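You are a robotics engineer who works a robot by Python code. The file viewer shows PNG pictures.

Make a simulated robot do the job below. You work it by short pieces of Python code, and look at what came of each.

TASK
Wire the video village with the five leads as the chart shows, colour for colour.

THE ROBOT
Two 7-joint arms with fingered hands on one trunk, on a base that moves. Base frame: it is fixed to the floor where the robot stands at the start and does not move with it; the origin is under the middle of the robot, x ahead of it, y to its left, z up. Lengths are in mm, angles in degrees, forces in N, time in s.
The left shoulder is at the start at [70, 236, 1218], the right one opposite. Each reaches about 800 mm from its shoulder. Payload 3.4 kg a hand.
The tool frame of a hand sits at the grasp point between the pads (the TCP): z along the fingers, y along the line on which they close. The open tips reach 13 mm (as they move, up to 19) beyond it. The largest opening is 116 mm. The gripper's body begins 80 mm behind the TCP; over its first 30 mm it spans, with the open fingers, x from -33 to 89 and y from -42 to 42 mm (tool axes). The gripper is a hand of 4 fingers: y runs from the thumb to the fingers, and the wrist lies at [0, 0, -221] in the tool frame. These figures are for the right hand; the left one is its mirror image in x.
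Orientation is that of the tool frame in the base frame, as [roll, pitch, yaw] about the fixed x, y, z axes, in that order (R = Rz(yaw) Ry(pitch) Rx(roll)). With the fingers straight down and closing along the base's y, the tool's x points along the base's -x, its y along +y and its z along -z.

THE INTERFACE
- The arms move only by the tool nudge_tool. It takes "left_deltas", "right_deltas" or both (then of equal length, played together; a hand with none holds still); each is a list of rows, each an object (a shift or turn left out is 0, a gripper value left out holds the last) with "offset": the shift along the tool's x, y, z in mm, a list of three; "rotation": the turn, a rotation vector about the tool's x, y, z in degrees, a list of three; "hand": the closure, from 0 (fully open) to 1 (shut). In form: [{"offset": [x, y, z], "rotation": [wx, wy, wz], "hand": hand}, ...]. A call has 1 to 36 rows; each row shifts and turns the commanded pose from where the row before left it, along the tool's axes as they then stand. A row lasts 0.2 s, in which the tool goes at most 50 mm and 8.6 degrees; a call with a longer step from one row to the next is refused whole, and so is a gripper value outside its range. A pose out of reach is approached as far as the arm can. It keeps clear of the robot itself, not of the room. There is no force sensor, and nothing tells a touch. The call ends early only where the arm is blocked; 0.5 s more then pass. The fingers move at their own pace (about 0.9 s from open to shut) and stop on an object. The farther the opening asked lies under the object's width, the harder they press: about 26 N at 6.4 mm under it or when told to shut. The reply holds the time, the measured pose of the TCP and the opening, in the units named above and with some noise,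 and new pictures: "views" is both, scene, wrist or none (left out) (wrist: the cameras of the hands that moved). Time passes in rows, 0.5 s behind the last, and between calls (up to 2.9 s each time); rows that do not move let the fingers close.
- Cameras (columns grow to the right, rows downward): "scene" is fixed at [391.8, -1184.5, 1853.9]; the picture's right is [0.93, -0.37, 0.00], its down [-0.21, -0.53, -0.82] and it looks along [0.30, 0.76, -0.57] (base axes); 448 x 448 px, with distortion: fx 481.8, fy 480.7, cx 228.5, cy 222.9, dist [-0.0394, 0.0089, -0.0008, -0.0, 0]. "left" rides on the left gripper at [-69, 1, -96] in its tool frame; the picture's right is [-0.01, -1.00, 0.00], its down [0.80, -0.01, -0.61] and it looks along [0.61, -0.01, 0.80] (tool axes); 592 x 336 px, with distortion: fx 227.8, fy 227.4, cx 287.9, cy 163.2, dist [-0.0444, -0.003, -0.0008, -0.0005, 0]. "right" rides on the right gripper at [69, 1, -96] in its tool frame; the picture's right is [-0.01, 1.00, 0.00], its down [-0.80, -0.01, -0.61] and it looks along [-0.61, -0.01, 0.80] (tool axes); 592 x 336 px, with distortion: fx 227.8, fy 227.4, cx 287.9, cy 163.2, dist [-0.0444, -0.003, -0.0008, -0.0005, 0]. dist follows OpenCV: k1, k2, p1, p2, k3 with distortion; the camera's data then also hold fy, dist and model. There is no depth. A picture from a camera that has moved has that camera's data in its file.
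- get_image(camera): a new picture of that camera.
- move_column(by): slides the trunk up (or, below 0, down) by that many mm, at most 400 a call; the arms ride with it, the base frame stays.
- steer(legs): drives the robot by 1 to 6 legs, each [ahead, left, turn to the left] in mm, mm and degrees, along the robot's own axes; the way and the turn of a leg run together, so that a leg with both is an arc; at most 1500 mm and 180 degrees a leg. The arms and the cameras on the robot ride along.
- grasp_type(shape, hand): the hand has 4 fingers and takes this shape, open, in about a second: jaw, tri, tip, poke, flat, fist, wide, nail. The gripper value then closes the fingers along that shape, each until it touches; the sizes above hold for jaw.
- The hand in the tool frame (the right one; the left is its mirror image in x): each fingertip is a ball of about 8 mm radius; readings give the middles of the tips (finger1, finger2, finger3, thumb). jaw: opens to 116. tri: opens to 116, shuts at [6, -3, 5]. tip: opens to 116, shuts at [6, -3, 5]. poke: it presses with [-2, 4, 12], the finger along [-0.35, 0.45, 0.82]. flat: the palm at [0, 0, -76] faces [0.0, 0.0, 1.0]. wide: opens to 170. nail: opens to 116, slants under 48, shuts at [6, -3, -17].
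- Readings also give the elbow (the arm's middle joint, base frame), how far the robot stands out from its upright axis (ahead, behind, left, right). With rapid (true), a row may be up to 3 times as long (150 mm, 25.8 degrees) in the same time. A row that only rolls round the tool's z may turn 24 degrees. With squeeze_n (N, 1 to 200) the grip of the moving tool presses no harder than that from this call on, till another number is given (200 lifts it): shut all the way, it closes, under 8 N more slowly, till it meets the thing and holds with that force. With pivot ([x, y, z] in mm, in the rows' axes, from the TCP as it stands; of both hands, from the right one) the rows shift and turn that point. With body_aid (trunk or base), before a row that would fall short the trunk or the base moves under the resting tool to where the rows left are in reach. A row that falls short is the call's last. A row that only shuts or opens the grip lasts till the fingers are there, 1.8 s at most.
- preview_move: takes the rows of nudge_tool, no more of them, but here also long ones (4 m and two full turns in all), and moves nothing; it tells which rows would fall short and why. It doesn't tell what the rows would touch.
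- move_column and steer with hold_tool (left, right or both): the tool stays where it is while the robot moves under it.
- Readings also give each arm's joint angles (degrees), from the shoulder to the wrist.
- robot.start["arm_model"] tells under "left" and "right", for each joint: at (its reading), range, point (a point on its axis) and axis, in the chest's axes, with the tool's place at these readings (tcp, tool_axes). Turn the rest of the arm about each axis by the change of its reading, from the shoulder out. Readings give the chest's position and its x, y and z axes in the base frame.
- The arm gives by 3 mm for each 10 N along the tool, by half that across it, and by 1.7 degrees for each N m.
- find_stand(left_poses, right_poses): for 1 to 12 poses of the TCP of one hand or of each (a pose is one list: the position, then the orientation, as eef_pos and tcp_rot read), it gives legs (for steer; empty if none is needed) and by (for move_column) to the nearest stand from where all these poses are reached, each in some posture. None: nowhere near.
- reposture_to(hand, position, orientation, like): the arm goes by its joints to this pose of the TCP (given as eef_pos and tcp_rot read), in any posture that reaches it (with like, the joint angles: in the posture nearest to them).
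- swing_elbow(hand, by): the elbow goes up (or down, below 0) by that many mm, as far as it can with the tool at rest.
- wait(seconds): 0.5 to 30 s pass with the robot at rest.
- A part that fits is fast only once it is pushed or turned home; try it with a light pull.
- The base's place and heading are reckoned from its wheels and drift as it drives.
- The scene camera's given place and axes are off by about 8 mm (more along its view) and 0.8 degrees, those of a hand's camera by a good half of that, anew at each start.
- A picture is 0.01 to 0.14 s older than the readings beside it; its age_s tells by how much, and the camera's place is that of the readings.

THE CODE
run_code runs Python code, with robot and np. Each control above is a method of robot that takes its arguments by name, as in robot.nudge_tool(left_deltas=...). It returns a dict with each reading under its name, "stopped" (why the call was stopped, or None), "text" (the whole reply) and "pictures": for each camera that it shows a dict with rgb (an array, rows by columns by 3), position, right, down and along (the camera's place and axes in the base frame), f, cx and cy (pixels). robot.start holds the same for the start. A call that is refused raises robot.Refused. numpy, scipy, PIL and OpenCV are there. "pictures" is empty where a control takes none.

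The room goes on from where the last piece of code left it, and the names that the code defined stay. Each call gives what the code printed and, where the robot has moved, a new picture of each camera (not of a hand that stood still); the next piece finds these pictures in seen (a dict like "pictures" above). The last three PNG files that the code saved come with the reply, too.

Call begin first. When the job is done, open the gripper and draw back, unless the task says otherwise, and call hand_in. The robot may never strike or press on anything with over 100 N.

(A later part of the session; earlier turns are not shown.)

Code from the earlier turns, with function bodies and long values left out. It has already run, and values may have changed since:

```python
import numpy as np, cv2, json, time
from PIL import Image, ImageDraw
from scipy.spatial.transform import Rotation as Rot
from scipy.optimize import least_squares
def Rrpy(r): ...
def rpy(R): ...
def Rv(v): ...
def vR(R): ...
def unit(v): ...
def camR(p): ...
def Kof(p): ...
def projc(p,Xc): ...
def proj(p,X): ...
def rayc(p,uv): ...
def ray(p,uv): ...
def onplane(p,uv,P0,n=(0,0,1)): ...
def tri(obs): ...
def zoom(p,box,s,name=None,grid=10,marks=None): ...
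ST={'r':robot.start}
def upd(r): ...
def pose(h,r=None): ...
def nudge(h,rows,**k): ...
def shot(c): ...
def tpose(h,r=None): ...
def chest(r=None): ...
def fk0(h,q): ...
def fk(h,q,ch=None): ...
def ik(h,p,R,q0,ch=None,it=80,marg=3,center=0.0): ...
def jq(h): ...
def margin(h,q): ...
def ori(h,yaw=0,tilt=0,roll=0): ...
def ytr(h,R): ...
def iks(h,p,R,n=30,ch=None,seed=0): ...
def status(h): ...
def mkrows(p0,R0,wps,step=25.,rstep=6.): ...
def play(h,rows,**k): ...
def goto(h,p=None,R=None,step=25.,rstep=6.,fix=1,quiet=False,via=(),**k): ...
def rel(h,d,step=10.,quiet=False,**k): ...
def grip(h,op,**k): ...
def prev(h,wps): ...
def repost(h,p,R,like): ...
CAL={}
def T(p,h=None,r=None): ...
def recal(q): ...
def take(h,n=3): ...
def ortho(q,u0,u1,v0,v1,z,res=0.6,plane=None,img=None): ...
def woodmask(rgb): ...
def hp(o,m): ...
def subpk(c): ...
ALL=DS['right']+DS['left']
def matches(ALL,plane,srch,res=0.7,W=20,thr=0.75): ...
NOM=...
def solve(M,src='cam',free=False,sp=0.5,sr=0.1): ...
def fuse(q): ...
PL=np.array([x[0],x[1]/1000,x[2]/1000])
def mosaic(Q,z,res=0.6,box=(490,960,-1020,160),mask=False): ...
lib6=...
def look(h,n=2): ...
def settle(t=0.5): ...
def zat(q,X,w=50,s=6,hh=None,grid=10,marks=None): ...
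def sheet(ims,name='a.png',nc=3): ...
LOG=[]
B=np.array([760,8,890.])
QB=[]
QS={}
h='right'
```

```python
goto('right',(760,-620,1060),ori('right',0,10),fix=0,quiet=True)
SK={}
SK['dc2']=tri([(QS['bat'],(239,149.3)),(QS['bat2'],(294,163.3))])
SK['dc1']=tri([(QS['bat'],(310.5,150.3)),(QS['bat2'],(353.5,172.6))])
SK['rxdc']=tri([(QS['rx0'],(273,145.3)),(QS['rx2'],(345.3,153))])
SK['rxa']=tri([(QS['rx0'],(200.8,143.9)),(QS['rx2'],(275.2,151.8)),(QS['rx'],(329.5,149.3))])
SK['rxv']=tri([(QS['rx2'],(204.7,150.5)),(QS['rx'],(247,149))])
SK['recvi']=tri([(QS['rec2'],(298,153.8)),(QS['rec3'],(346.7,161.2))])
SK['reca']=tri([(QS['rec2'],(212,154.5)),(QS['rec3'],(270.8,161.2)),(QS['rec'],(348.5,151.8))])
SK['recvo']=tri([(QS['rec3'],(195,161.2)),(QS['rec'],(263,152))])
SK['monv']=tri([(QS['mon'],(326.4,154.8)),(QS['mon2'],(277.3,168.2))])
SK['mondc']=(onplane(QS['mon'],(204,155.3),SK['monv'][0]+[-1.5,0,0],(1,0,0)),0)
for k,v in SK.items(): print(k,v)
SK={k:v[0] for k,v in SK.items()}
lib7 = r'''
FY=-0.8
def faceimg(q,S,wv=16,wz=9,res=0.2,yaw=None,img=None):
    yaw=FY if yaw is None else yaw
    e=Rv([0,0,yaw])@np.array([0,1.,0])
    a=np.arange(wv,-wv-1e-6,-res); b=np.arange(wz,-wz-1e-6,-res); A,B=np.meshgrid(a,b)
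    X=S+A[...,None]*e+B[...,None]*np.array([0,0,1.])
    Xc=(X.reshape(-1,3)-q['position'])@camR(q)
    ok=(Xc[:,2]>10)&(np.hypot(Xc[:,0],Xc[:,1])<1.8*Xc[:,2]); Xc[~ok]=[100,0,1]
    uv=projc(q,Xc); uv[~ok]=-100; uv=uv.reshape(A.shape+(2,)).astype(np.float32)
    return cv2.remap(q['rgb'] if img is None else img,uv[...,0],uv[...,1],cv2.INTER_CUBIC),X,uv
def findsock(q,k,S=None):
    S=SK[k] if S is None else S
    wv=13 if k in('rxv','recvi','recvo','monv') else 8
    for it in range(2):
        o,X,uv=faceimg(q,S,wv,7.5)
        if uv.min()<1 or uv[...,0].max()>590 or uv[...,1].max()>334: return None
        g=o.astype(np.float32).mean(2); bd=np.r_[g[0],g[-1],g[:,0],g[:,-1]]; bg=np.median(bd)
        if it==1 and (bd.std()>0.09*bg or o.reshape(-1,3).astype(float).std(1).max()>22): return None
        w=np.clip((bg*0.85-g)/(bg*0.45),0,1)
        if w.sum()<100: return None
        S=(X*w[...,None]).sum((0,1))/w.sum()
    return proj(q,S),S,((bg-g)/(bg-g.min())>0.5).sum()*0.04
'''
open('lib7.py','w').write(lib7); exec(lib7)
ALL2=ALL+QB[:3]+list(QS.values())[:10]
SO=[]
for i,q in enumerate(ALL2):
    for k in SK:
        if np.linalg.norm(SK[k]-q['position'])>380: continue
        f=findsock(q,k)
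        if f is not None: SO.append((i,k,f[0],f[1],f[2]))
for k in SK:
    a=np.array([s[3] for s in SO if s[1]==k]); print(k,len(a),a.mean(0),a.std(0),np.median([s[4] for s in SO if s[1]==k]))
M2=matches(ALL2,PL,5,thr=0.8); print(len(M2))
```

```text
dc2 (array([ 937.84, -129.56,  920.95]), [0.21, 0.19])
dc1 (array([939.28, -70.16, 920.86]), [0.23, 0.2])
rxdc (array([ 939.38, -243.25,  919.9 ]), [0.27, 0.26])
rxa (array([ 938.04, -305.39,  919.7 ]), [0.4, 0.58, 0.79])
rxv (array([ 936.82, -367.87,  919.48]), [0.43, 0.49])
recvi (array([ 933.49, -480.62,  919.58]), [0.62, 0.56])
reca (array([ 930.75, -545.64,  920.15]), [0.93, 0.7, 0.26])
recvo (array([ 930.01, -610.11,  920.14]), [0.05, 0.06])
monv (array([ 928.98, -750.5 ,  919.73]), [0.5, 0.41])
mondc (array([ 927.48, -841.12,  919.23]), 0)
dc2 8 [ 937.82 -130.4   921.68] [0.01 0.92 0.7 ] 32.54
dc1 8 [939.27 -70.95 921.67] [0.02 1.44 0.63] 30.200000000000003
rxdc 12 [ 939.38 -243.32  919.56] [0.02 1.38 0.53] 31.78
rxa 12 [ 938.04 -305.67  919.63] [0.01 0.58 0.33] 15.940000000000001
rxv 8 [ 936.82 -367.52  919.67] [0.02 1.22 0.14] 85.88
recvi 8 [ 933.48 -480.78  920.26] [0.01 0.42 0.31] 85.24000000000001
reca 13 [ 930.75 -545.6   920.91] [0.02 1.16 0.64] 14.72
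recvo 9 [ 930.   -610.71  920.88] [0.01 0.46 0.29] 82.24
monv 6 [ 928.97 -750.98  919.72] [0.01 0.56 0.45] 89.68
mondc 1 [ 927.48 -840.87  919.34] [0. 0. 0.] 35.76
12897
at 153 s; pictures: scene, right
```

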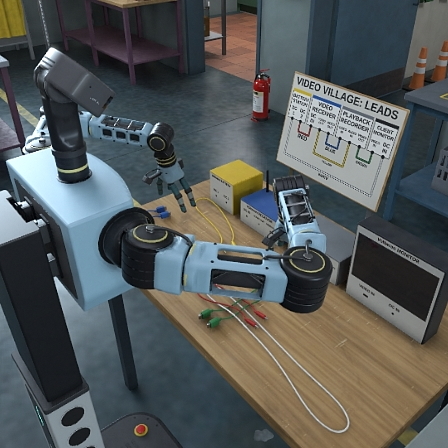

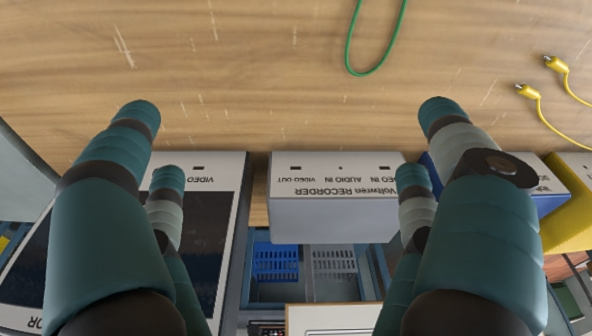

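```python
from scipy.sparse import lil_matrix
KS=list(SK)
def BA(ALL,M,SO):
    I=M[:,0].astype(int); J=M[:,1].astype(int); d1=rayc(ALL[0],M[:,2:4]); d2=rayc(ALL[0],M[:,4:6]); n=len(ALL)
    TR=np.array([q['tR'] for q in ALL]); TP=np.array([q['tp'] for q in ALL]); hi=np.array([q['h']=='left' for q in ALL]).astype(int)
    si=np.array([s[0] for s in SO]); sk=np.array([KS.index(s[1]) for s in SO]); suv=np.array([s[2] for s in SO]); S0=np.array([SK[k] for k in KS])
    def poses(x):
        c=np.array([CAL['right'][0]+x[3:6],CAL['left'][0]+x[9:12]]); Rc=np.array([Rv(x[6:9])@CAL['right'][1],Rv(x[12:15])@CAL['left'][1]])
        e=x[45:].reshape(n,6); tp=TP+e[:,:3]; tr=Rot.from_rotvec(e[:,3:],degrees=True).as_matrix()@TR
        return tp+np.einsum('nij,nj->ni',tr,c[hi]),tr@Rc[hi],c,Rc,S0+x[15:45].reshape(10,3)
    def f(x,raw=False):
        C,R,_,_,Sx=poses(x); nn=np.array([-x[1]/1000,-x[2]/1000,1]); P=np.array([750,-400,x[0]])
        def hit(I,d):
            D=np.einsum('nij,nj->ni',R[I],d); t=((P-C[I])@nn)/(D@nn); return C[I]+D*t[:,None],t
        a,ta=hit(I,d1); b,tb=hit(J,d2); e=((a-b)[:,:2]*(250/((ta+tb)/2))[:,None]).ravel()
        es=(projc(ALL[0],np.einsum('nji,nj->ni',R[si],Sx[sk]-C[si]))-suv).ravel()
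        if raw: return e,es
        rb=lambda e:np.sign(e)*np.sqrt(2*np.log1p(e**2/2))
        return np.r_[rb(e/0.15)/3,rb(es/0.12),(x[45:].reshape(n,6)/np.array([.4]*3+[.04]*3)).ravel(),(Sx[9,0]-Sx[8,0]+1.3)/0.5]
    s=least_squares(f,np.r_[PL[0],np.zeros(44+6*n)],max_nfev=30)
    e,es=f(s.x,True); print(np.median(np.abs(e)),np.median(np.abs(es)),np.abs(es).max())
    return s.x,poses(s.x)
x,(C,R,c,Rc,Sx)=BA(ALL2,M2[::2],SO)
print(x[:15]); E=x[45:].reshape(-1,6); print(E.std(0)); print(E[29:])
for k,s in zip(KS,Sx): print(k,s)
```

```text
0.051425316924546785 0.03769495831924985 1.1451468954846007
[879.96  -0.05   0.22  -0.28  -0.1    0.63  -0.01  -0.02  -0.05  -0.04   0.33   0.33   0.01   0.    -0.04]
[0.32 0.57 0.39 0.03 0.02 0.04]
[[-0.02  0.43 -0.46  0.03  0.03 -0.02]
 [-0.12 -0.01  0.62  0.01  0.02 -0.04]
 [ 0.01  0.92  0.69  0.   -0.02  0.04]
 [-0.04 -0.7  -0.15 -0.03  0.    0.02]
 [-0.14 -1.58  0.86  0.   -0.02 -0.09]
 [-0.61 -0.65 -0.39 -0.05  0.02 -0.02]
 [ 0.24 -0.44  0.48 -0.01 -0.01 -0.02]
 [-0.45  0.   -0.21  0.02  0.01  0.02]
 [ 0.41 -0.3   0.15 -0.01 -0.01 -0.04]
 [ 0.11 -0.08 -0.4   0.02 -0.01  0.01]
 [-0.05 -0.76  0.03  0.03 -0.03 -0.02]
 [ 0.97  0.32  0.2   0.01 -0.01 -0.02]
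 [ 0.02 -0.58  0.22 -0.07 -0.02  0.02]]
dc2 [ 940.04 -130.59  920.1 ]
dc1 [941.32 -70.58 920.06]
rxdc [ 938.1  -243.72  919.94]
rxa [ 936.93 -305.74  919.95]
rxv [ 935.53 -367.69  920.04]
recvi [ 933.57 -480.72  919.93]
reca [ 932.26 -545.73  919.93]
recvo [ 931.06 -610.65  919.94]
monv [ 928.57 -750.58  919.83]
mondc [ 927.27 -840.73  919.62]
at 153 s; pictures: none, as the robot has not moved
```

```python
CAL['right']=(c[0],Rc[0]); CAL['left']=(c[1],Rc[1]); PL=np.array([880.0,0,0]); FY=-1.08
for i,q in enumerate(ALL2):
    q['position']=C[i]; q['right'],q['down'],q['along']=R[i].T
vv=Sx[:,1]; co=np.polyfit(vv[:9],Sx[:9,0],1); print(co,Sx[:,0]-np.polyval(co,vv))
SK={k:np.array([np.polyval(co,s[1]),s[1],919.97]) for k,s in zip(KS,Sx)}
NF=Rv([0,0,FY])@np.array([1.,0,0]); EF=Rv([0,0,FY])@np.array([0,1.,0]); EZ=np.array([0,0,1.])
lib8 = r'''
class Plane:
    def __init__(s,O,ex,ey,nx,ny,res): s.O=np.array(O,float); s.ex=np.array(ex,float); s.ey=np.array(ey,float); s.nx=nx; s.ny=ny; s.res=res; s.n=np.cross(s.ex,s.ey)
    def X(s,x,y): return s.O+s.res*(np.asarray(x)[...,None]*s.ex+np.asarray(y)[...,None]*s.ey)
    def warp(s,q,box=None):
        x0,y0,x1,y1=box or (0,0,s.nx,s.ny)
        x,y=np.meshgrid(np.arange(x0,x1),np.arange(y0,y1)); X=s.X(x,y).reshape(-1,3); D=X-q['position']; Xc=D@camR(q)
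        ok=(Xc[:,2]>10)&(np.hypot(Xc[:,0],Xc[:,1])<1.8*Xc[:,2]); Xc[~ok]=[100,0,1]
        uv=projc(q,Xc); uv[~ok]=-100; uv=uv.reshape(x.shape+(2,)).astype(np.float32)
        d=np.linalg.norm(D,axis=1); fp=(d/228/np.maximum(np.abs(D@s.n)/d,.05)**.5*(Xc[:,2]/d)).reshape(x.shape)
        return uv,fp
def facemask(rgb):
    r=rgb.astype(np.float32); r=cv2.GaussianBlur(r,(0,0),1.5); mx=r.max(2); sat=(mx-r.min(2))/(mx+20)
    m=((sat<0.17)&(r[...,1]-r[...,0]<7)).astype(np.uint8)
    return cv2.erode(cv2.morphologyEx(m,cv2.MORPH_CLOSE,np.ones((3,3))),np.ones((3,3)))
def rect(P,q,mf,box=None):
    uv,fp=P.warp(q,box); o=cv2.remap(q['rgb'],uv[...,0],uv[...,1],cv2.INTER_CUBIC)
    m=cv2.remap(mf(q['rgb']),uv[...,0],uv[...,1],cv2.INTER_NEAREST)
    return o,m,fp
def mkmap(P,Q,mf,maxfp,npts,md):
    acc=0; ws=0
    for q in Q:
        o,m,fp=rect(P,q,mf)
        if mf is facemask:
            uv,_=P.warp(q); m=m*cv2.remap(FM2[q['h']],uv[...,0],uv[...,1],cv2.INTER_NEAREST)
        m=(m*(fp<maxfp)).astype(np.uint8); g=hp(o,m); w=cv2.erode(m,np.ones((5,5)))/np.maximum(fp,.3)**4
        acc=acc+g*w; ws=ws+w
    P.g=(acc/(ws+1e-9)).astype(np.float32); P.m=(ws>0).astype(np.uint8); P.mf=mf
    W=P.W; mk=cv2.erode(P.m,np.ones((2*W+1,2*W+1)),borderValue=0)
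    P.pts=cv2.goodFeaturesToTrack(P.g,npts,0.002,md,mask=mk,blockSize=15).reshape(-1,2).astype(int)
def corr(P,q,srch,thr,maxfp=1.8):
    X=P.X(P.pts[:,0],P.pts[:,1]); Xc=(X-q['position'])@camR(q); ok=(Xc[:,2]>30)&(np.hypot(Xc[:,0],Xc[:,1])<1.7*Xc[:,2])&(np.linalg.norm(Xc,axis=1)<400)
    if not ok.any(): return np.zeros((0,3)),np.zeros((0,2))
    uv=projc(q,Xc[ok]); pts=P.pts[ok][(uv[:,0]>5)&(uv[:,0]<587)&(uv[:,1]>5)&(uv[:,1]<331)]
    if len(pts)==0: return np.zeros((0,3)),np.zeros((0,2))
    W=P.W; b=W+srch+2; x0,y0=pts.min(0)-b; x1,y1=pts.max(0)+b+1
    o,m,fp=rect(P,q,P.mf,(x0,y0,x1,y1)); m=(m*(fp<maxfp)).astype(np.uint8); g=hp(o,m); mm=cv2.blur(m.astype(np.float32),(2*W+1,2*W+1))
    A=[];B=[]
    for x,y in pts:
        xx,yy=x-x0,y-y0
        if mm[yy,xx]<0.95: continue
        c=cv2.matchTemplate(g[yy-W-srch:yy+W+srch+1,xx-W-srch:xx+W+srch+1],P.g[y-W:y+W+1,x-W:x+W+1],cv2.TM_CCOEFF_NORMED); s=subpk(c)
        if s is None or s[2]<thr: continue
        A.append(P.X(x,y)); B.append(proj(q,P.X(x+s[0]-srch,y+s[1]-srch)))
    return np.array(A).reshape(-1,3),np.array(B).reshape(-1,2)
def setcam(q,C,R):
    q['position']=C; q['right'],q['down'],q['along']=R.T
    c,Rc=CAL[q['h']]; q['tR']=R@Rc.T; q['tp']=C-q['tR']@c
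def localize(q,use='tf',verbose=True,srch=7,sp=0.7,sr=0.05):
    C0=q.setdefault('C0',q['position'].copy()); R0=q.setdefault('R0',camR(q)); tp0=C0-R0@CAL[q['h']][1].T@CAL[q['h']][0]
    x=np.zeros(6); setcam(q,C0,R0)
    for it,s_ in enumerate([srch,3]):
        cs=[corr(P,q,s_,0.75) for P,k in ((PT,'t'),(PF,'f')) if k in use]
        A=np.vstack([a for a,b in cs]); B=np.vstack([b for a,b in cs])
        if len(A)<3: break
        def f(x,sc):
            e=(projc(q,(A-C0-x[:3])@(Rv(x[3:])@R0))-B).ravel()/sc
            return np.r_[np.sign(e)*np.sqrt(2*np.log1p(e**2/2))/1.3,x[:3]/sp,x[3:]/sr]
        for sc in ([1.,0.3,0.15] if it==0 else [0.15]): x=least_squares(f,x,args=(sc,)).x
        setcam(q,C0+x[:3],Rv(x[3:])@R0)
    res=np.median(np.abs(proj(q,A)-B)) if len(A) else -1
    q['loc']=(x,[len(a) for a,b in cs],res)
    if verbose: print('loc',q['h'],x.round(2),q['loc'][1],round(res,2),'tcp',q['tp'].round(2),ytr(q['h'],q['tR']).round(2))
    return q
'''
open('lib8.py','w').write(lib8); exec(lib8)
FM2={h:cv2.erode(cv2.morphologyEx(np.array([woodmask(q['rgb']) for q in ALL2 if q['h']==h]).max(0),cv2.MORPH_CLOSE,np.ones((9,9))),np.ones((3,3))) for h in ['left','right']}
FM2['right'][230:,200:370]=1; FM2['left'][200:280,200:350]=1
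PT=Plane((935,130,880.),(0,-1,0),(-1,0,0),1900,700,0.6); PT.W=16
PF=Plane(SK['dc1']+EF*70+EZ*45,-EF,-EZ,2400,215,0.4); PF.W=16
t0=time.time()
mkmap(PT,ALL2,woodmask,1.6,900,14); mkmap(PF,ALL2,facemask,1.3,400,14); print(time.time()-t0,len(PT.pts),len(PF.pts))
def showmap(P,k):
    im=cv2.cvtColor(np.clip(128+P.g*k,0,255).astype(np.uint8),cv2.COLOR_GRAY2RGB)
    for x,y in P.pts: cv2.circle(im,(int(x),int(y)),1,(255,0,0))
    return im
sheet([showmap(PT,1200),showmap(PF,250)],nc=1)
t0=time.time()
q=localize(look('right')); q=localize(q,'t'); q=localize(q,'f'); q=localize(look('left')); print(time.time()-t0)
import pickle; pickle.dump((CAL,SK,NOM),open('cal.pkl','wb'))
```

```text
[  0.02 942.59] [-0.1   0.06  0.09  0.09 -0.14  0.02 -0.07 -0.05  0.09  0.48]
27.077332019805908 900 83
loc right [ 0.    0.03 -0.16  0.01 -0.06  0.  ] [200, 28] 0.05 tcp [ 761.43 -620.79 1060.76] [0.11 9.83 0.31]
loc right [-0.07  0.01 -0.18  0.01 -0.08  0.  ] [200] 0.05 tcp [ 761.37 -620.8  1060.76] [0.11 9.85 0.31]
loc right [ 0.08  0.04  0.04  0.   -0.    0.01] [28] 0.06 tcp [ 761.43 -620.78 1060.88] [0.12 9.77 0.3 ]
loc left [-0.33 -0.52 -0.28  0.03 -0.02 -0.01] [189, 21] 0.04 tcp [ 719.36 -149.   1038.45] [-0.2   9.73  0.24]
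7.9401021003723145
at 153 s; pictures: none, as the robot has not moved
```

```python
h='left'; Y=np.array([809,-304,885.]); QY=[]
goto('right',(720,-680,1040),ori('right',0,10),fix=0,quiet=True)
for P,y,t in [((820,-300,915),-15,15),((835,-304,915),-15,-5),((815,-300,920),-107,0)]:
    r=goto(h,P,ori(h,y,t),fix=0); settle(); QY.append(localize(look(h)))
sheet([zat(q,Y,70,6,60) for q in QY],nc=2)
```

```text
left p [ 818.4 -303.4  917.6] ytr [-14.5  14.8   0. ] open 115.8 q [75.1, 30.4, -98.3, 82.8, 67.7, -61.8, -45.1] elb [ 571.  -69. 1231.] chest [ 265. -418. 1296.] t 156.5
loc left [ 0.38 -0.94 -0.02  0.01 -0.03  0.03] [103, 25] 0.05 tcp [ 819.18 -303.24  917.47] [-14.51  15.1   -0.11]
left p [ 836.5 -302.3  914.4] ytr [-15.1  -5.2  -0.3] open 115.8 q [74.4, 9.6, -93.8, 42.6, 86.0, -79.1, -71.2] elb [ 598. -164. 1223.] chest [ 265. -418. 1296.] t 158.4
loc left [-0.07 -0.62 -0.39 -0.01 -0.1   0.  ] [108, 8] 0.09 tcp [ 836.36 -303.63  913.83] [-15.22  -5.14  -0.23]
left p [ 812.6 -299.6  918.8] ytr [-107.    -0.4    0.2] open 115.8 q [76.7, 21.3, -97.6, 66.3, 82.8, -73.6, -150.0] elb [ 589. -110. 1231.] chest [ 266. -418. 1296.] t 162.6
loc left [ 0.51 -0.9   0.02  0.05 -0.   -0.08] [115, 17] 0.12 tcp [ 813.3  -300.06  919.41] [-106.96   -0.41    0.13]
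at 163 s; pictures: scene, right, left, a.png
```

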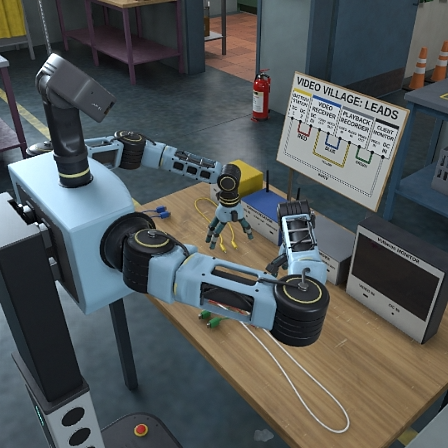

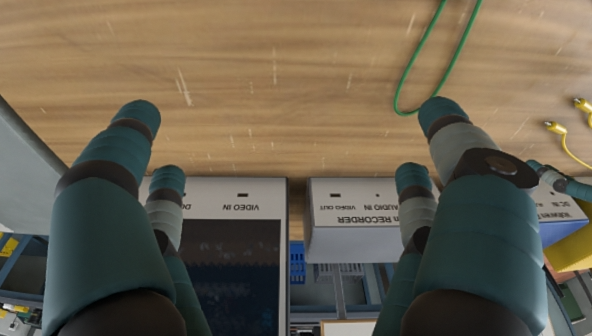

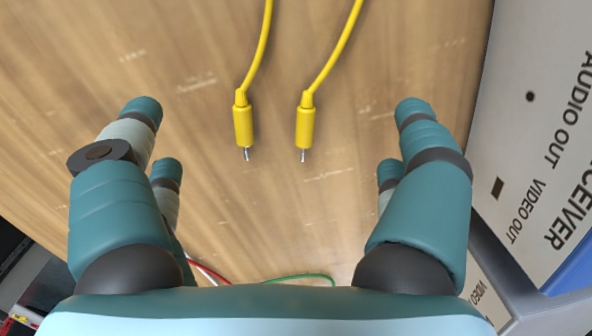

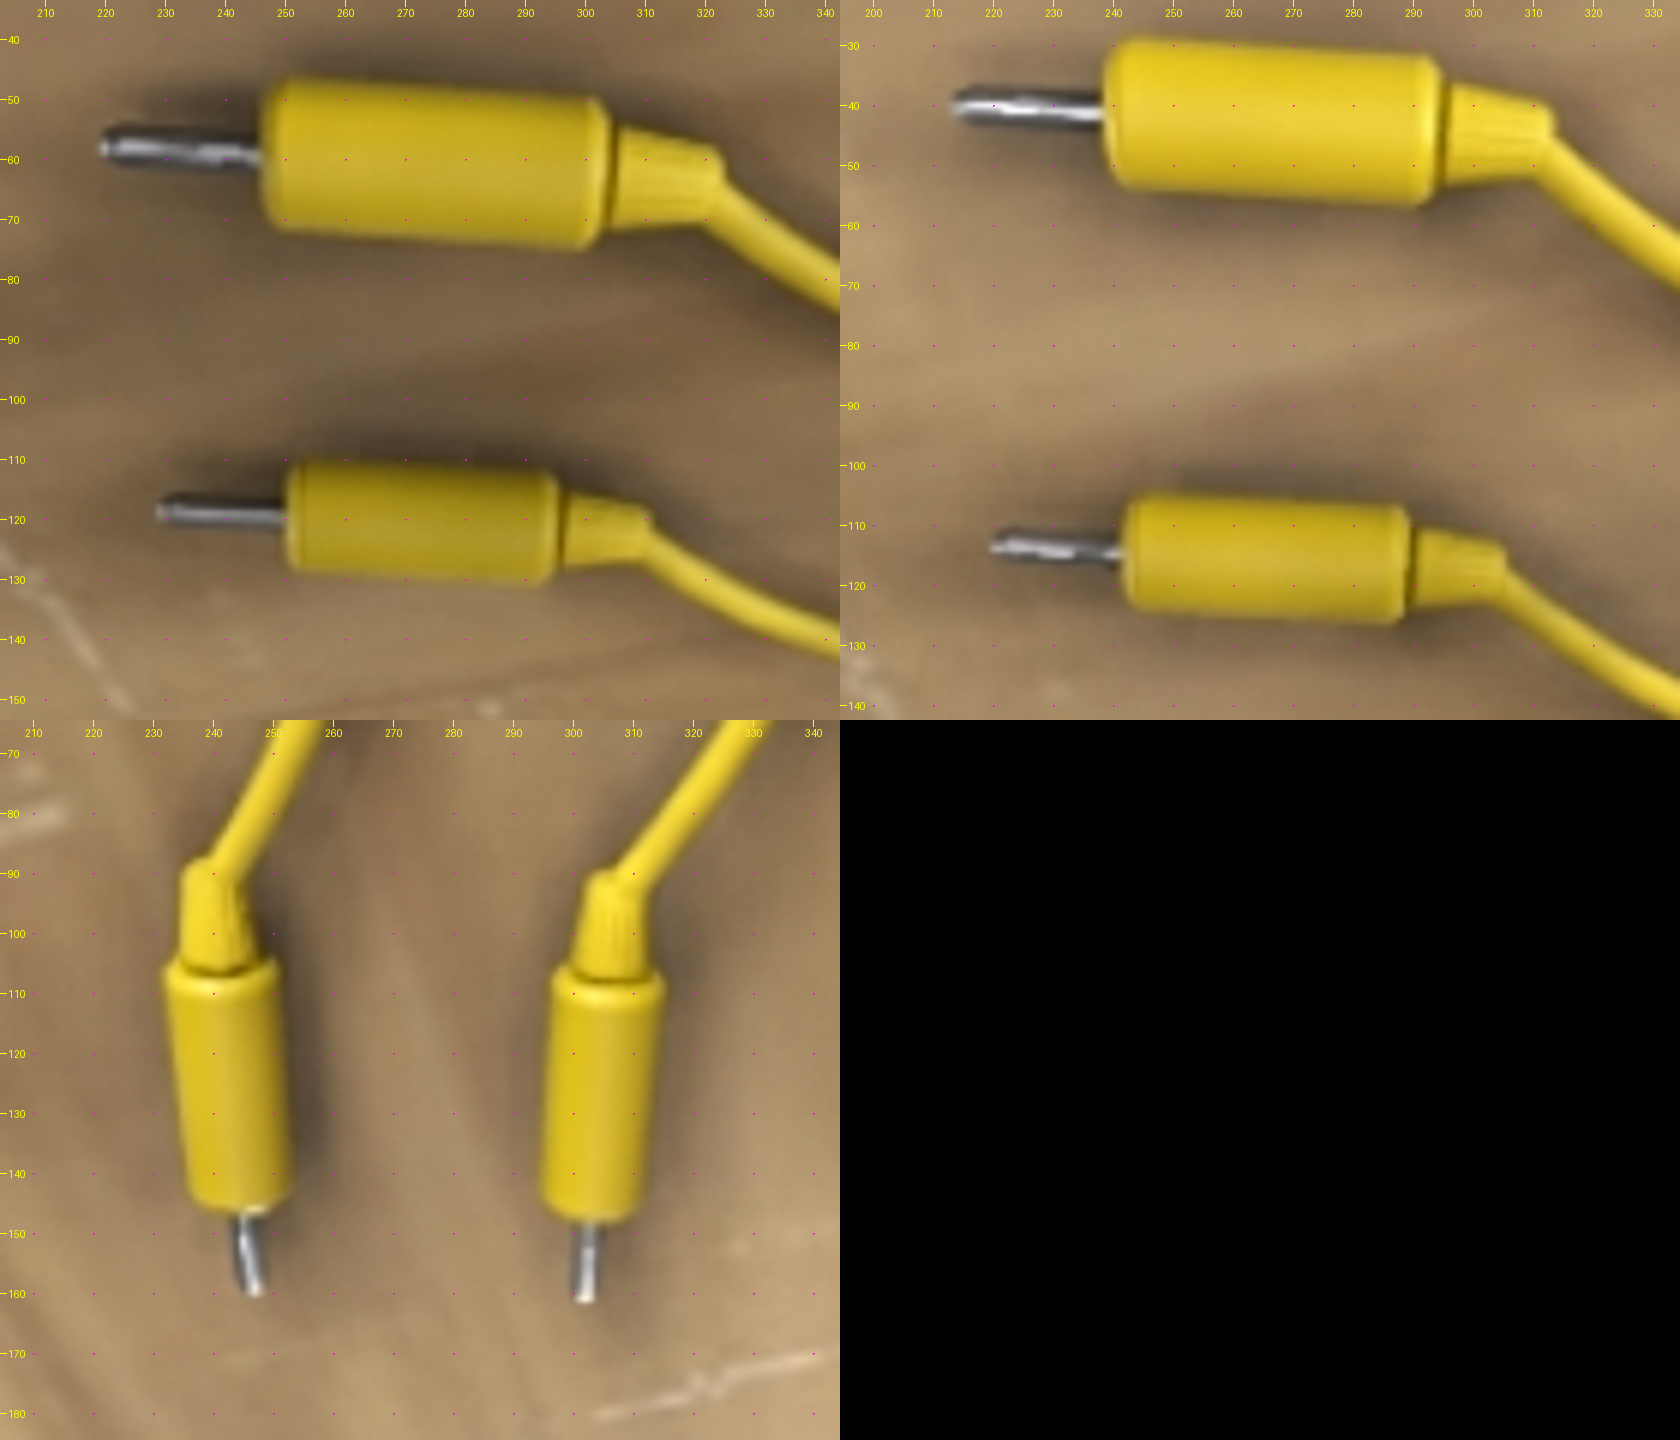

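```python
q=QY[0]
pts=onplane(q,np.array([(218.8,58),(246.3,59.5),(304,62),(322.5,63),(275,47.5),(274,73)]),885.5); print(np.linalg.norm(np.diff(pts,axis=0),axis=1))
lib9 = r'''
from scipy.spatial import ConvexHull
from scipy.ndimage import map_coordinates
def rev(prof,n=32):
    t=np.linspace(0,2*np.pi,n,endpoint=False)
    return np.vstack([np.c_[np.full(n,s),r*np.cos(t),r*np.sin(t)] for s,r in prof])
def boxp(secs):
    P=[]
    for s,w,hh,c in secs:
        for a in (1,-1):
            for b in (1,-1): P+= [(s,a*(w-c),b*hh),(s,a*w,b*(hh-c))]
    return np.array(P,float)
def parts(d):
    L,Lp=d['L'],d['Lp']
    if 'r' in d:
        r,rp=d['r'],d['rp']; c=d.get('c',1.)
        return [rev([(0,rp),(Lp-1,rp),(Lp,rp-.7)]),rev([(0,r-c),(-c*.3,r-c*.3),(-c,r),(-L+c,r),(-L+c*.3,r-c*.3),(-L,r-c)]),rev([(-L,d.get('r1',3.8)),(-L-d.get('Lr',8),d.get('r2',2.4))])]
    w,t,wp,tp=d['w'],d['t'],d['wp'],d['tp']; c=1.2
    return [boxp([(0,wp,tp,.05),(Lp-1,wp,tp,.05),(Lp,wp-.7,tp-.7,.05)]),boxp([(0,w-c,t-c,.3),(-c,w,t,c),(-L+c,w,t,c),(-L,w-c,t-c,.3)]),rev([(-L,d.get('r1',3.8)),(-L-d.get('Lr',8),d.get('r2',2.4))])]
def prot(yaw,pitch=0,roll=0): return Rv([0,0,yaw])@Rv([0,-pitch,0])@Rv([roll,0,0])
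def pypr(R):
    a=Rot.from_matrix(R).as_euler('ZYX',degrees=True); return np.array([a[0],-a[1],a[2]])
def colscore(rgb,col):
    r,g,b=[rgb[...,i].astype(np.float32) for i in range(3)]
    return {'yellow':g-1.0*b-0.25*r,'red':r-1.3*g,'green':g-0.6*r-0.4*b,'blue':b-0.6*r-0.4*g,'white':b}[col]
def fingmask(rgb):
    r,g,b=[cv2.GaussianBlur(rgb[...,i].astype(np.float32),(0,0),.7) for i in range(3)]
    m=((g-r>0.18*g+3)&(b>0.8*g)&(b<1.3*g)).astype(np.uint8)
    return cv2.morphologyEx(m,cv2.MORPH_OPEN,np.ones((3,3)))
def contour(q,d,P,R,sp=1.5):
    pp=parts(d); H=[]
    for X in pp:
        uv=proj(q,X@R.T+P); H.append((uv,ConvexHull(uv)))
    out=[]
    for k,(uv,h) in enumerate(H):
        v=h.vertices; e=uv[np.roll(v,-1)]-uv[v]; l=np.linalg.norm(e,axis=1); cs=np.r_[0,np.cumsum(l)]
        for s in np.arange(0,cs[-1],sp):
            i=np.searchsorted(cs,s,'right')-1; t=(s-cs[i])/l[i]; p=uv[v[i]]+t*e[i]; n=np.array([e[i,1],-e[i,0]])/l[i]
            if any(j!=k and (H[j][1].equations@np.r_[p,1]).max()<1.0 for j in range(len(H))): continue
            out.append((k,v[i],v[(i+1)%len(v)],t,*p,*n))
    return np.array(out)
def edges(q,d,P,R,col,srch):
    c=contour(q,d,P,R); s=np.arange(-srch-1,srch+1.01,.25)
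    X=c[:,4,None]+c[:,6,None]*s; Y=c[:,5,None]+c[:,7,None]*s
    if 'fm' not in q: q['fm']=fingmask(q['rgb'])
    rgb=np.stack([map_coordinates(q['rgb'][...,i].astype(np.float32),[Y,X],order=3,mode='nearest') for i in range(3)],-1)
    fm=map_coordinates(q['fm'],[Y,X],order=0)
    G=rgb[:,4:]-rgb[:,:-4]; sg=s[2:-2]; sc=-colscore(G,col); gm=np.linalg.norm(G,axis=2)/1.7
    lum=G.mean(2)
    score=np.where(c[:,0,None]==0,np.where(lum>0,gm,0.5*gm),sc)
    w=np.exp(-0.5*(sg/(srch*.8))**2); i=np.clip((score*w).argmax(1),1,len(sg)-2); a=np.arange(len(c))
    for _ in range(3): i=np.clip(i+(score[a,i+1]>score[a,i])-1*(score[a,i-1]>score[a,i]),1,len(sg)-2)
    y0,y1,y2=score[a,i-1],score[a,i],score[a,i+1]; off=sg[i]+.25*np.clip((y0-y2)/(2*(y0-2*y1+y2)-1e-6),-1,1)
    near=np.abs(s[None]-off[:,None])<1.6
    ok=(y1>7)&(np.abs(off)<srch)&(~((fm>0)&near).any(1))&(c[:,4]>2)&(c[:,4]<589)&(c[:,5]>2)&(c[:,5]<333)
    if 'excl' in q: ok&=~q['excl'](c)
    c=c[ok]; c[:,4:6]+=c[:,6:8]*off[ok,None]; return c
def fitplug(Q,d,col,P,R,free='xyzYP',dims=(),srchs=(4,3,2,1.5,1.5),pinw=0.6,verbose=True,tool=None,prior=None):
    d=dict(d); P=np.array(P,float); ypr=pypr(R); idx=['xyzYPR'.index(ch) for ch in free]
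    def un(x):
        v=np.r_[P,ypr]; v[idx]+=x[:len(idx)]; dd=dict(d)
        for k,a in zip(dims,x[len(idx):]): dd[k]=d[k]+a
        return v[:3],prot(*v[3:]),dd
    x=np.zeros(len(idx)+len(dims))
    for sr in srchs:
        p,r,dd=un(x); E=[edges(q,dd,p,r,col,sr) for q in Q]
        def f(x,raw=False):
            p,r,dd=un(x); pp=parts(dd); o=np.r_[0,np.cumsum([len(a) for a in pp])]; X=np.vstack(pp)@r.T+p; out=[]
            for q,c in zip(Q,E):
                if len(c)==0: continue
                uv=proj(q,X); k=c[:,0].astype(int); a=uv[o[k]+c[:,1].astype(int)]; b=uv[o[k]+c[:,2].astype(int)]
                e=((a+(b-a)*c[:,3:4]-c[:,4:6])*c[:,6:8]).sum(1)
                if not raw: e=e/(0.15*sr); e=np.sign(e)*np.sqrt(2*np.log1p(e**2/2))*np.array([pinw,1,.5])[k]
                out.append(e)
            out=np.concatenate(out)
            return out if raw else np.r_[out,x*0.05,[] if prior is None else prior(p,r)]
        s=least_squares(f,x); x=s.x
    p,r,dd=un(x); e=f(x,True)
    sd=np.sqrt(np.diag(np.linalg.inv(s.jac.T@s.jac)))
    if verbose: print('plug',p.round(2),pypr(r).round(1),'tip',(p+r[:,0]*dd['Lp']).round(2),'n',[len(c) for c in E],'res',np.median(np.abs(e)).round(2),'sd',sd.round(2),{k:round(dd[k],2) for k in dims})
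    return p,r,dd
def ovl(q,d,P,R,w=40,s=8,hh=None,extra=(),flip=False):
    c=proj(q,P-R[:,0]*8); hh=hh or w; x0,y0=int(c[0])-w,int(c[1])-hh
    im=zoom(q,(x0,y0,x0+2*w,y0+2*hh),s); dr=ImageDraw.Draw(im)
    for e in contour(q,d,P,R,0.7):
        X,Y=(e[4]-x0+.5)*s,(e[5]-y0+.5)*s; dr.ellipse([X-.8,Y-.8,X+.8,Y+.8],fill=(0,255,255))
    for X in extra:
        X,Y=(proj(q,np.array(X,float))-[x0,y0]+.5)*s; dr.line([X-6,Y,X+6,Y],fill=(255,0,255)); dr.line([X,Y-6,X,Y+6],fill=(255,0,255))
    return np.array(im)
'''
open('lib9.py','w').write(lib9); exec(lib9)
DM={'yellow':dict(L=25,Lp=12,r=5.5,rp=1.75,r1=3.8,r2=2.4,Lr=8)}
a=onplane(q,np.array([(252,119.5),(297,121.5),(246.3,59.5),(304,62)]),885.5)
yw=lambda a,b:np.degrees(np.arctan2((a-b)[1],(a-b)[0]))
PA,RA,dA=fitplug(QY,DM['yellow'],'yellow',a[0],prot(yw(a[0],a[1])),dims=('L','Lp','r','rp','r1','r2','Lr'))
PB,RB,dB=fitplug(QY,DM['yellow'],'yellow',a[2],prot(yw(a[2],a[3])),dims=('L','Lp','r','rp','r1','r2','Lr'))
sheet([ovl(q,dA,PA,RA,55,5,45) for q in QY]+[ovl(q,dB,PB,RB,55,5,45) for q in QY])
```

```text
[13.77 29.18  9.48 25.15 13.6 ]
plug [ 823.   -322.46  885.8 ] [-108.4   -0.5    0. ] tip [ 812.05 -355.45  885.48] n [119, 120, 101] res 0.16 sd [0.03 0.04 0.06 0.12 0.22 0.11 0.25 0.01 0.04 0.11 0.1  0.17] {'L': np.float64(26.53), 'Lp': np.float64(34.76), 'r': np.float64(5.64), 'rp': np.float64(0.23), 'r1': np.float64(4.25), 'r2': np.float64(2.8), 'Lr': np.float64(10.29)}
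plug [ 785.03 -309.86  885.81] [-108.4   -0.3   -0. ] tip [ 780.4  -323.77  885.73] n [141, 131, 93] res 0.19 sd [0.02 0.03 0.06 0.07 0.2  0.1  0.4  0.01 0.07 0.11 0.12 0.32] {'L': np.float64(26.73), 'Lp': np.float64(14.67), 'r': np.float64(5.67), 'rp': np.float64(0.48), 'r1': np.float64(4.42), 'r2': np.float64(2.98), 'Lr': np.float64(8.35)}
at 163 s; pictures: a.png
```

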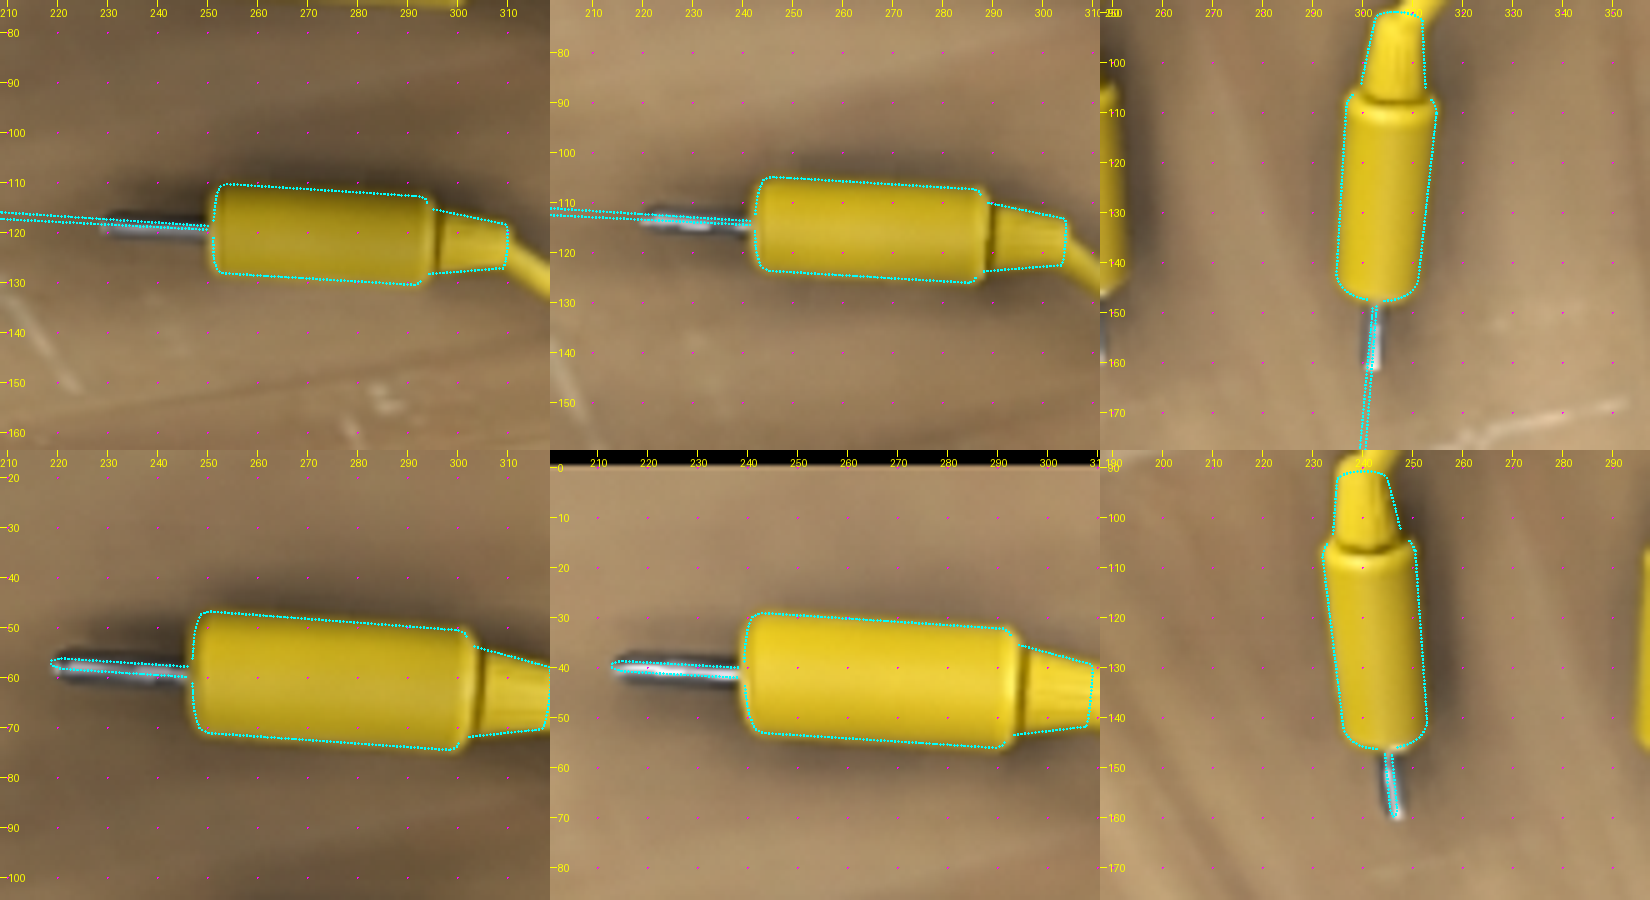

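```python
src=open('lib9.py').read().replace("np.where(lum>0,gm,0.5*gm)","np.where(lum>0,gm,0.0*gm)"); open('lib9.py','w').write(src); exec(src)
DM['yellow']=dict(L=27.5,Lp=14,r=5.75,rp=1.75,r1=4.1,r2=2.7,Lr=9.5)
PA,RA,_=fitplug(QY,DM['yellow'],'yellow',PA,RA)
lib10 = r'''
def fwd(h,R): return R[:,0]*(1 if h=='left' else -1)
def tcp_for(h,G,R): return np.array(G,float)-19*fwd(h,R)-4.3*R[:,2]
def gpt(h,p,R): return p+19*fwd(h,R)+4.3*R[:,2]
def vcorr(h,p,R=None,n=2,tol=0.3,use='tf'):
    for i in range(n+1):
        q=localize(look(h),use); e=np.array(p)-q['tp']; w=np.zeros(3) if R is None else vR(q['tR'].T@R)
        if i==n or (np.linalg.norm(e)<tol and np.linalg.norm(w)<0.3): return q
        play(h,mkrows(q['tp'],q['tR'],[(p,q['tR'] if R is None else R)],5,2)+[{}])
'''
open('lib10.py','w').write(lib10); exec(lib10)
h='left'; yawA=pypr(RA)[0]; R=ori(h,yawA); G=PA-RA[:,0]*15.5; G[2]=888.5
pg=tcp_for(h,G,R); print(pg)
grip(h,26)
goto(h,pg+[0,0,18],R)
goto('right',(785,-420,925),ori('right',72,40),via=[((740,-560,1000),ori('right',50,25))],fix=0)
q=vcorr(h,pg+[0,0,4],R)
q2=localize(look('right'))
sheet([ovl(q,DM['yellow'],PA,RA,70,6,60),zat(q2,G,70,6,60)])
```

```text
plug [ 823.08 -322.46  885.87] [-108.3    0.1    0. ] tip [ 818.69 -335.75  885.9 ] n [114, 120, 99] res 0.21 sd [0.03 0.04 0.07 0.12 0.25] {}
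[ 833.92 -289.7   892.8 ]
left p [ 834.8 -289.   909.4] ytr [-108.4   -0.    -0.2] open 25.9 q [75.2, 18.4, -96.5, 56.8, 84.0, -73.0, -158.1] elb [ 591. -124. 1222.] chest [ 266. -418. 1296.] t 166.9
right p [ 791.2 -419.4  920.6] ytr [71.8 39.8 -0.2] open 115.5 q [60.7, 31.7, -86.5, 83.2, 84.6, -38.3, -118.9] elb [ 547. -773. 1182.] chest [ 267. -417. 1300.] t 170.6
loc left [ 0.14 -0.41 -1.1   0.   -0.04 -0.03] [74, 16] 0.13 tcp [ 833.6  -287.15  909.1 ] [-108.44    0.08   -0.1 ]
loc left [-1.19 -0.74  0.18  0.01 -0.04 -0.05] [65, 14] 0.12 tcp [ 834.72 -290.69  897.32] [-108.42    0.07   -0.1 ]
loc left [-0.59 -0.25 -0.4   0.03  0.05 -0.06] [65, 13] 0.15 tcp [ 833.46 -290.37  897.63] [-108.45   -0.23    0.52]
loc right [-0.3   0.14  0.15  0.05 -0.08  0.04] [32, 10] 0.11 tcp [ 790.6  -420.23  920.97] [71.56 39.97 -0.32]
at 173 s; pictures: scene, right, left, a.png
```

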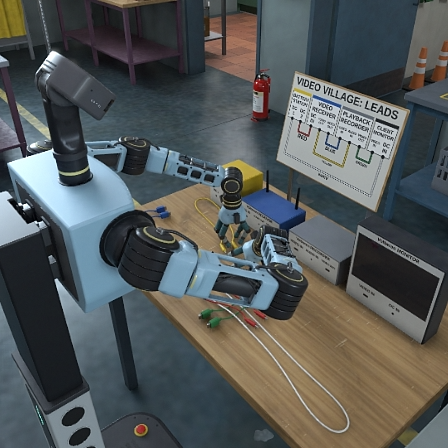

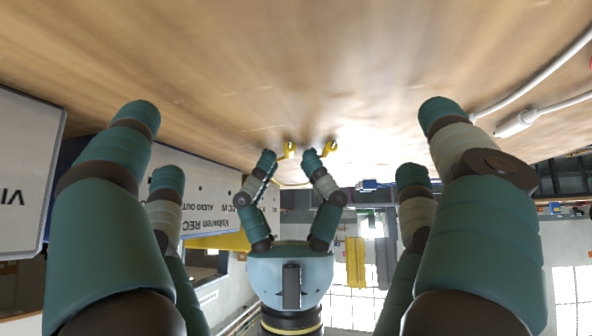

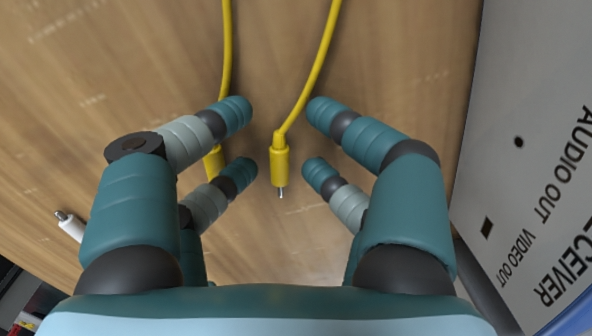

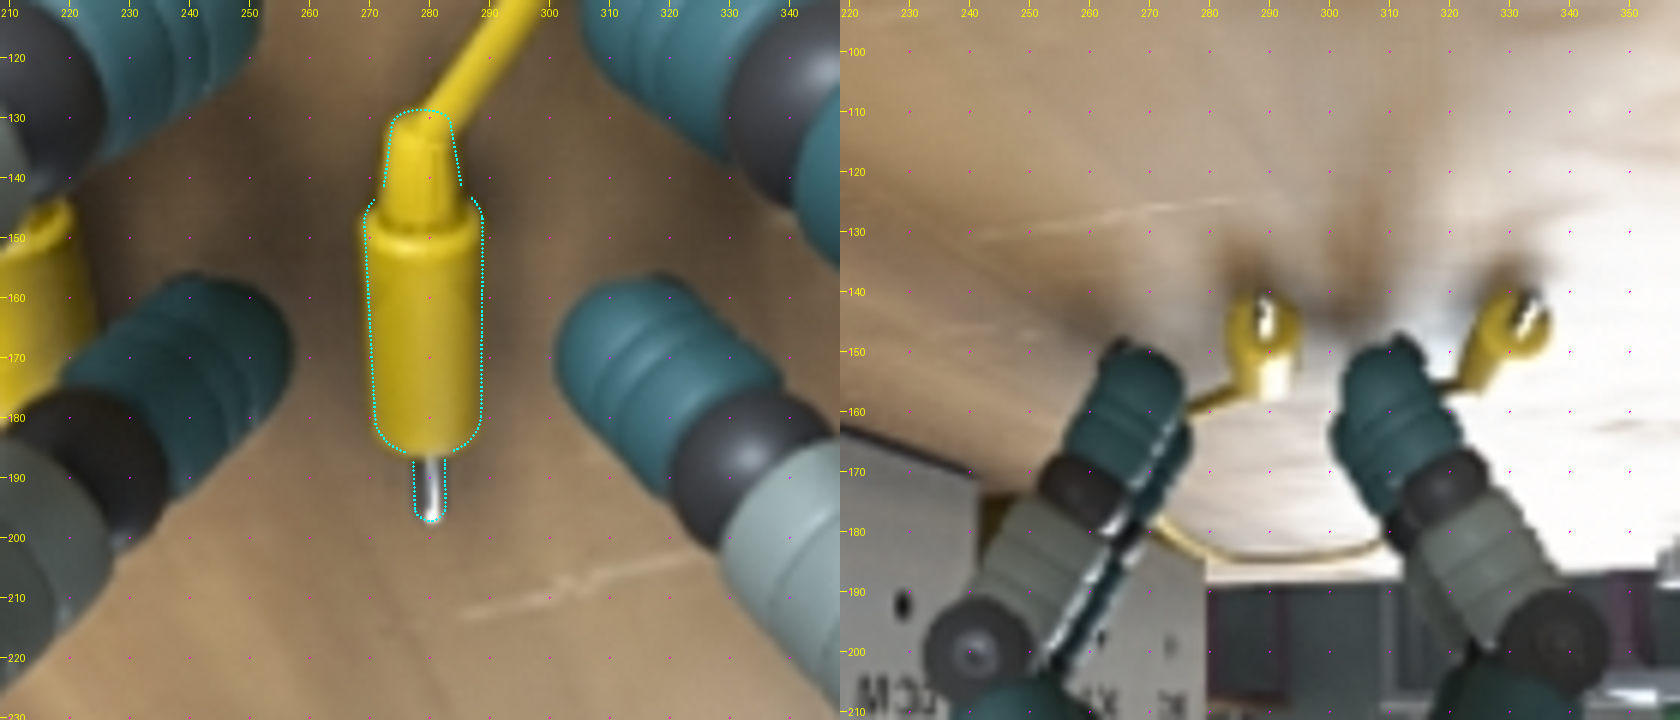

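```python
h='left'
rel(h,[0,0,10],quiet=True)
def probe(h,moves):
    q=localize(look(h),verbose=False); 
    for m in moves:
        p0,R0=q['tp'],q['tR']
        if m is None: settle(1.0)
        else: rel(h,m,quiet=True)
        q=localize(look(h),verbose=False)
        print(m,'got',(q['tp']-p0).round(2),vR(q['tR']@R0.T).round(2),'read',(tpose(h)[0]-q['tp']).round(2),'chest',chest()[0].round(1),jq(h))
probe(h,[None,(0,0,0),(0,0,0),(0,0,0),(.5,0,0),(.5,0,0),(.5,0,0),(-.5,0,0),(-.5,0,0),(0,.5,0),(0,.5,0),(0,-.5,0),(0,-.5,0),(0,0,.5),(0,0,.5),(0,0,-.5),(0,0,-.5),None])
```

```text
None got [ 0.05 -0.43 -0.01] [-0.02  0.04 -0.02] read [-0.65 -0.62 -0.56] chest [ 266.9 -417.  1299.8] [  74.4   17.9  -96.4   56.5   83.   -72.  -157.8]
(0, 0, 0) got [-0.05 -0.01  0.01] [-0.01  0.   -0.  ] read [-0.63 -0.7  -0.56] chest [ 266.9 -417.  1299.8] [  74.4   17.9  -96.4   56.5   83.   -72.  -157.8]
(0, 0, 0) got [ 0.05  0.04 -0.  ] [ 0.01  0.   -0.  ] read [-0.66 -0.64 -0.56] chest [ 266.9 -417.  1299.8] [  74.4   17.9  -96.4   56.5   83.   -72.  -157.8]
(0, 0, 0) got [-0.05 -0.   -0.  ] [-0.01 -0.01  0.  ] read [-0.61 -0.64 -0.56] chest [ 266.9 -417.  1299.8] [  74.4   17.9  -96.4   56.5   83.   -72.  -157.8]
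(0.5, 0, 0) got [ 0.03  0.   -0.01] [-0.01  0.01 -0.  ] read [-0.64 -0.64 -0.55] chest [ 266.9 -417.  1299.8] [  74.4   17.9  -96.4   56.5   83.   -72.  -157.8]
(0.5, 0, 0) got [ 0.02 -0.38  0.95] [-0.    0.01 -0.01] read [ 0.67 -0.36 -0.4 ] chest [ 266.9 -417.  1299.8] [  74.5   18.   -96.4   56.6   83.   -72.2 -157.7]
(0.5, 0, 0) got [ 0.68  0.41 -0.43] [0.01 0.01 0.02] read [-0.37 -0.25  0.83] chest [ 266.9 -417.  1299.8] [  74.4   17.8  -96.3   56.2   83.   -72.1 -157.9]
(-0.5, 0, 0) got [-0.04  1.   -0.03] [-0.02 -0.02  0.01] read [ 0.75 -0.12  0.56] chest [ 266.9 -417.  1299.8] [  74.4   18.   -96.3   56.3   83.   -72.1 -158. ]
(-0.5, 0, 0) got [0.04 0.09 0.07] [ 0.01 -0.   -0.  ] read [ 0.75 -0.11  0.59] chest [ 266.9 -416.9 1299.8] [  74.5   18.   -96.3   56.3   83.   -72.1 -158. ]
(0, 0.5, 0) got [ 0.12 -0.37 -0.73] [ 0.02  0.01 -0.01] read [-0.29  0.34  0.93] chest [ 266.9 -417.  1299.8] [  74.4   17.9  -96.3   56.1   83.   -72.1 -158.1]
(0, 0.5, 0) got [-0.52  0.12 -0.01] [-0.    0.01  0.01] read [0.1  0.15 0.54] chest [ 266.9 -417.  1299.8] [  74.4   18.1  -96.3   56.5   82.9  -72.1 -157.9]
(0, -0.5, 0) got [-0.17  0.22  0.17] [-0.   -0.01  0.01] read [0.21 0.06 0.47] chest [ 266.9 -417.  1299.8] [  74.4   18.1  -96.3   56.5   82.9  -72.1 -157.9]
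(0, -0.5, 0) got [ 0.03 -0.32  0.16] [-0.01  0.01 -0.01] read [0.21 0.15 0.51] chest [ 266.9 -417.  1299.8] [  74.4   18.   -96.3   56.5   82.9  -72.1 -157.8]
(0, 0, 0.5) got [-0.75  0.05  0.17] [ 0.01 -0.01 -0.02] read [-0.06 -0.52  0.34] chest [ 266.9 -417.  1299.8] [  74.4   18.3  -96.3   56.9   82.8  -72.1 -157.7]
(0, 0, 0.5) got [-0.15  1.14  1.25] [-0.    0.    0.01] read [ 0.19 -0.64 -0.12] chest [ 266.8 -416.9 1299.8] [  74.5   18.5  -96.3   57.3   82.8  -72.2 -157.6]
(0, 0, -0.5) got [-0.4  -0.34 -0.61] [ 0.03 -0.01  0.01] read [ 0.34 -0.12  0.49] chest [ 266.9 -417.  1299.8] [  74.5   18.6  -96.3   57.4   82.8  -72.2 -157.5]
(0, 0, -0.5) got [-0.11 -0.21 -1.  ] [-0.02  0.04 -0.01] read [-0.25 -0.11 -0.41] chest [ 266.9 -417.  1299.8] [  74.4   18.5  -96.3   57.2   82.7  -72.1 -157.5]
None got [-0.03 -0.1  -0.05] [ 0.   -0.01 -0.  ] read [-0.25 -0.1  -0.46] chest [ 266.9 -417.  1299.8] [  74.4   18.5  -96.3   57.2   82.7  -72.1 -157.5]
at 182 s; pictures: scene, left
```

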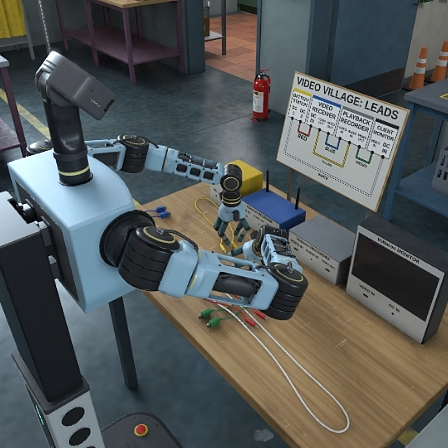

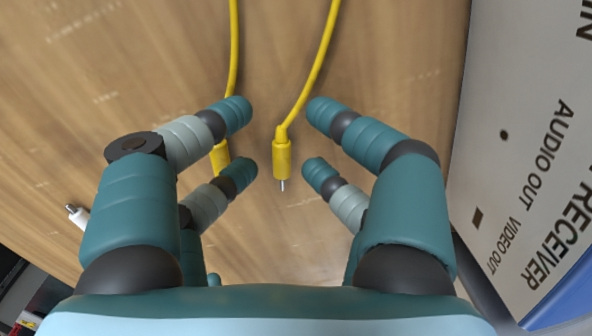

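```python
h='left'
rel(h,[0,0,10],quiet=True)
def probe2(h,moves):
    q=localize(look(h),verbose=False); 
    for m,n in moves:
        p0,R0=q['tp'],q['tR']; m=np.array(m,float)
        nudge(h,[{'offset':[float(a) for a in R0.T@m/n]} for i in range(n)])
        q=localize(look(h),verbose=False)
        print(m,n,'err',(q['tp']-p0-m).round(2),vR(q['tR']@R0.T).round(2))
probe2(h,[((.2,0,0),1)]*4+[((4,0,0),1),((-4,0,0),1)]*3+[((4,0,0),12),((-4,0,0),12)]*3+[((0,0,12),1),((0,0,-12),1)]*2)
```

```text
[0.2 0.  0. ] 1 err [1.34 0.11 0.25] [0.02 0.06 0.04]
[0.2 0.  0. ] 1 err [-0.7  -0.22  0.02] [ 0.01 -0.01 -0.05]
[0.2 0.  0. ] 1 err [-0.32  0.17  0.1 ] [-0.01 -0.01  0.02]
[0.2 0.  0. ] 1 err [ 0.49  0.53 -0.73] [0.   0.03 0.02]
[4. 0. 0.] 1 err [ 0.44  0.03 -0.02] [ 0.02  0.06 -0.01]
[-4.  0.  0.] 1 err [-0.55  0.57  0.3 ] [-0.01 -0.13 -0.03]
[4. 0. 0.] 1 err [-0.54 -0.54  0.19] [0.   0.12 0.06]
[-4.  0.  0.] 1 err [ 0.39 -0.48  0.23] [-0.02 -0.14 -0.07]
[4. 0. 0.] 1 err [0.3  0.47 0.06] [0.04 0.14 0.06]
[-4.  0.  0.] 1 err [ 0.51 -0.35 -0.75] [-0.04 -0.15 -0.03]
[4. 0. 0.] 12 err [ 0.18 -0.24  1.02] [ 0.03  0.08 -0.01]
[-4.  0.  0.] 12 err [ 0.57  0.72 -1.42] [ 0.   -0.01  0.02]
[4. 0. 0.] 12 err [-0.72  0.11  0.97] [-0.   -0.01 -0.01]
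[-4.  0.  0.] 12 err [-0.03 -1.   -0.17] [-0.01 -0.02  0.  ]
[4. 0. 0.] 12 err [-0.41 -0.59  0.04] [-0.02  0.03 -0.01]
[-4.  0.  0.] 12 err [ 0.24  0.51 -0.41] [ 0.03 -0.02  0.01]
[ 0.  0. 12.] 1 err [-0.83  1.61 -0.43] [ 0.   -0.    0.03]
[  0.   0. -12.] 1 err [ 1.38 -0.04  0.21] [-0.01  0.05 -0.03]
[ 0.  0. 12.] 1 err [-0.54 -0.07 -0.39] [-0.01 -0.05  0.01]
[  0.   0. -12.] 1 err [1.26 0.64 0.81] [ 0.    0.03 -0.01]
at 207 s; pictures: scene, left
```

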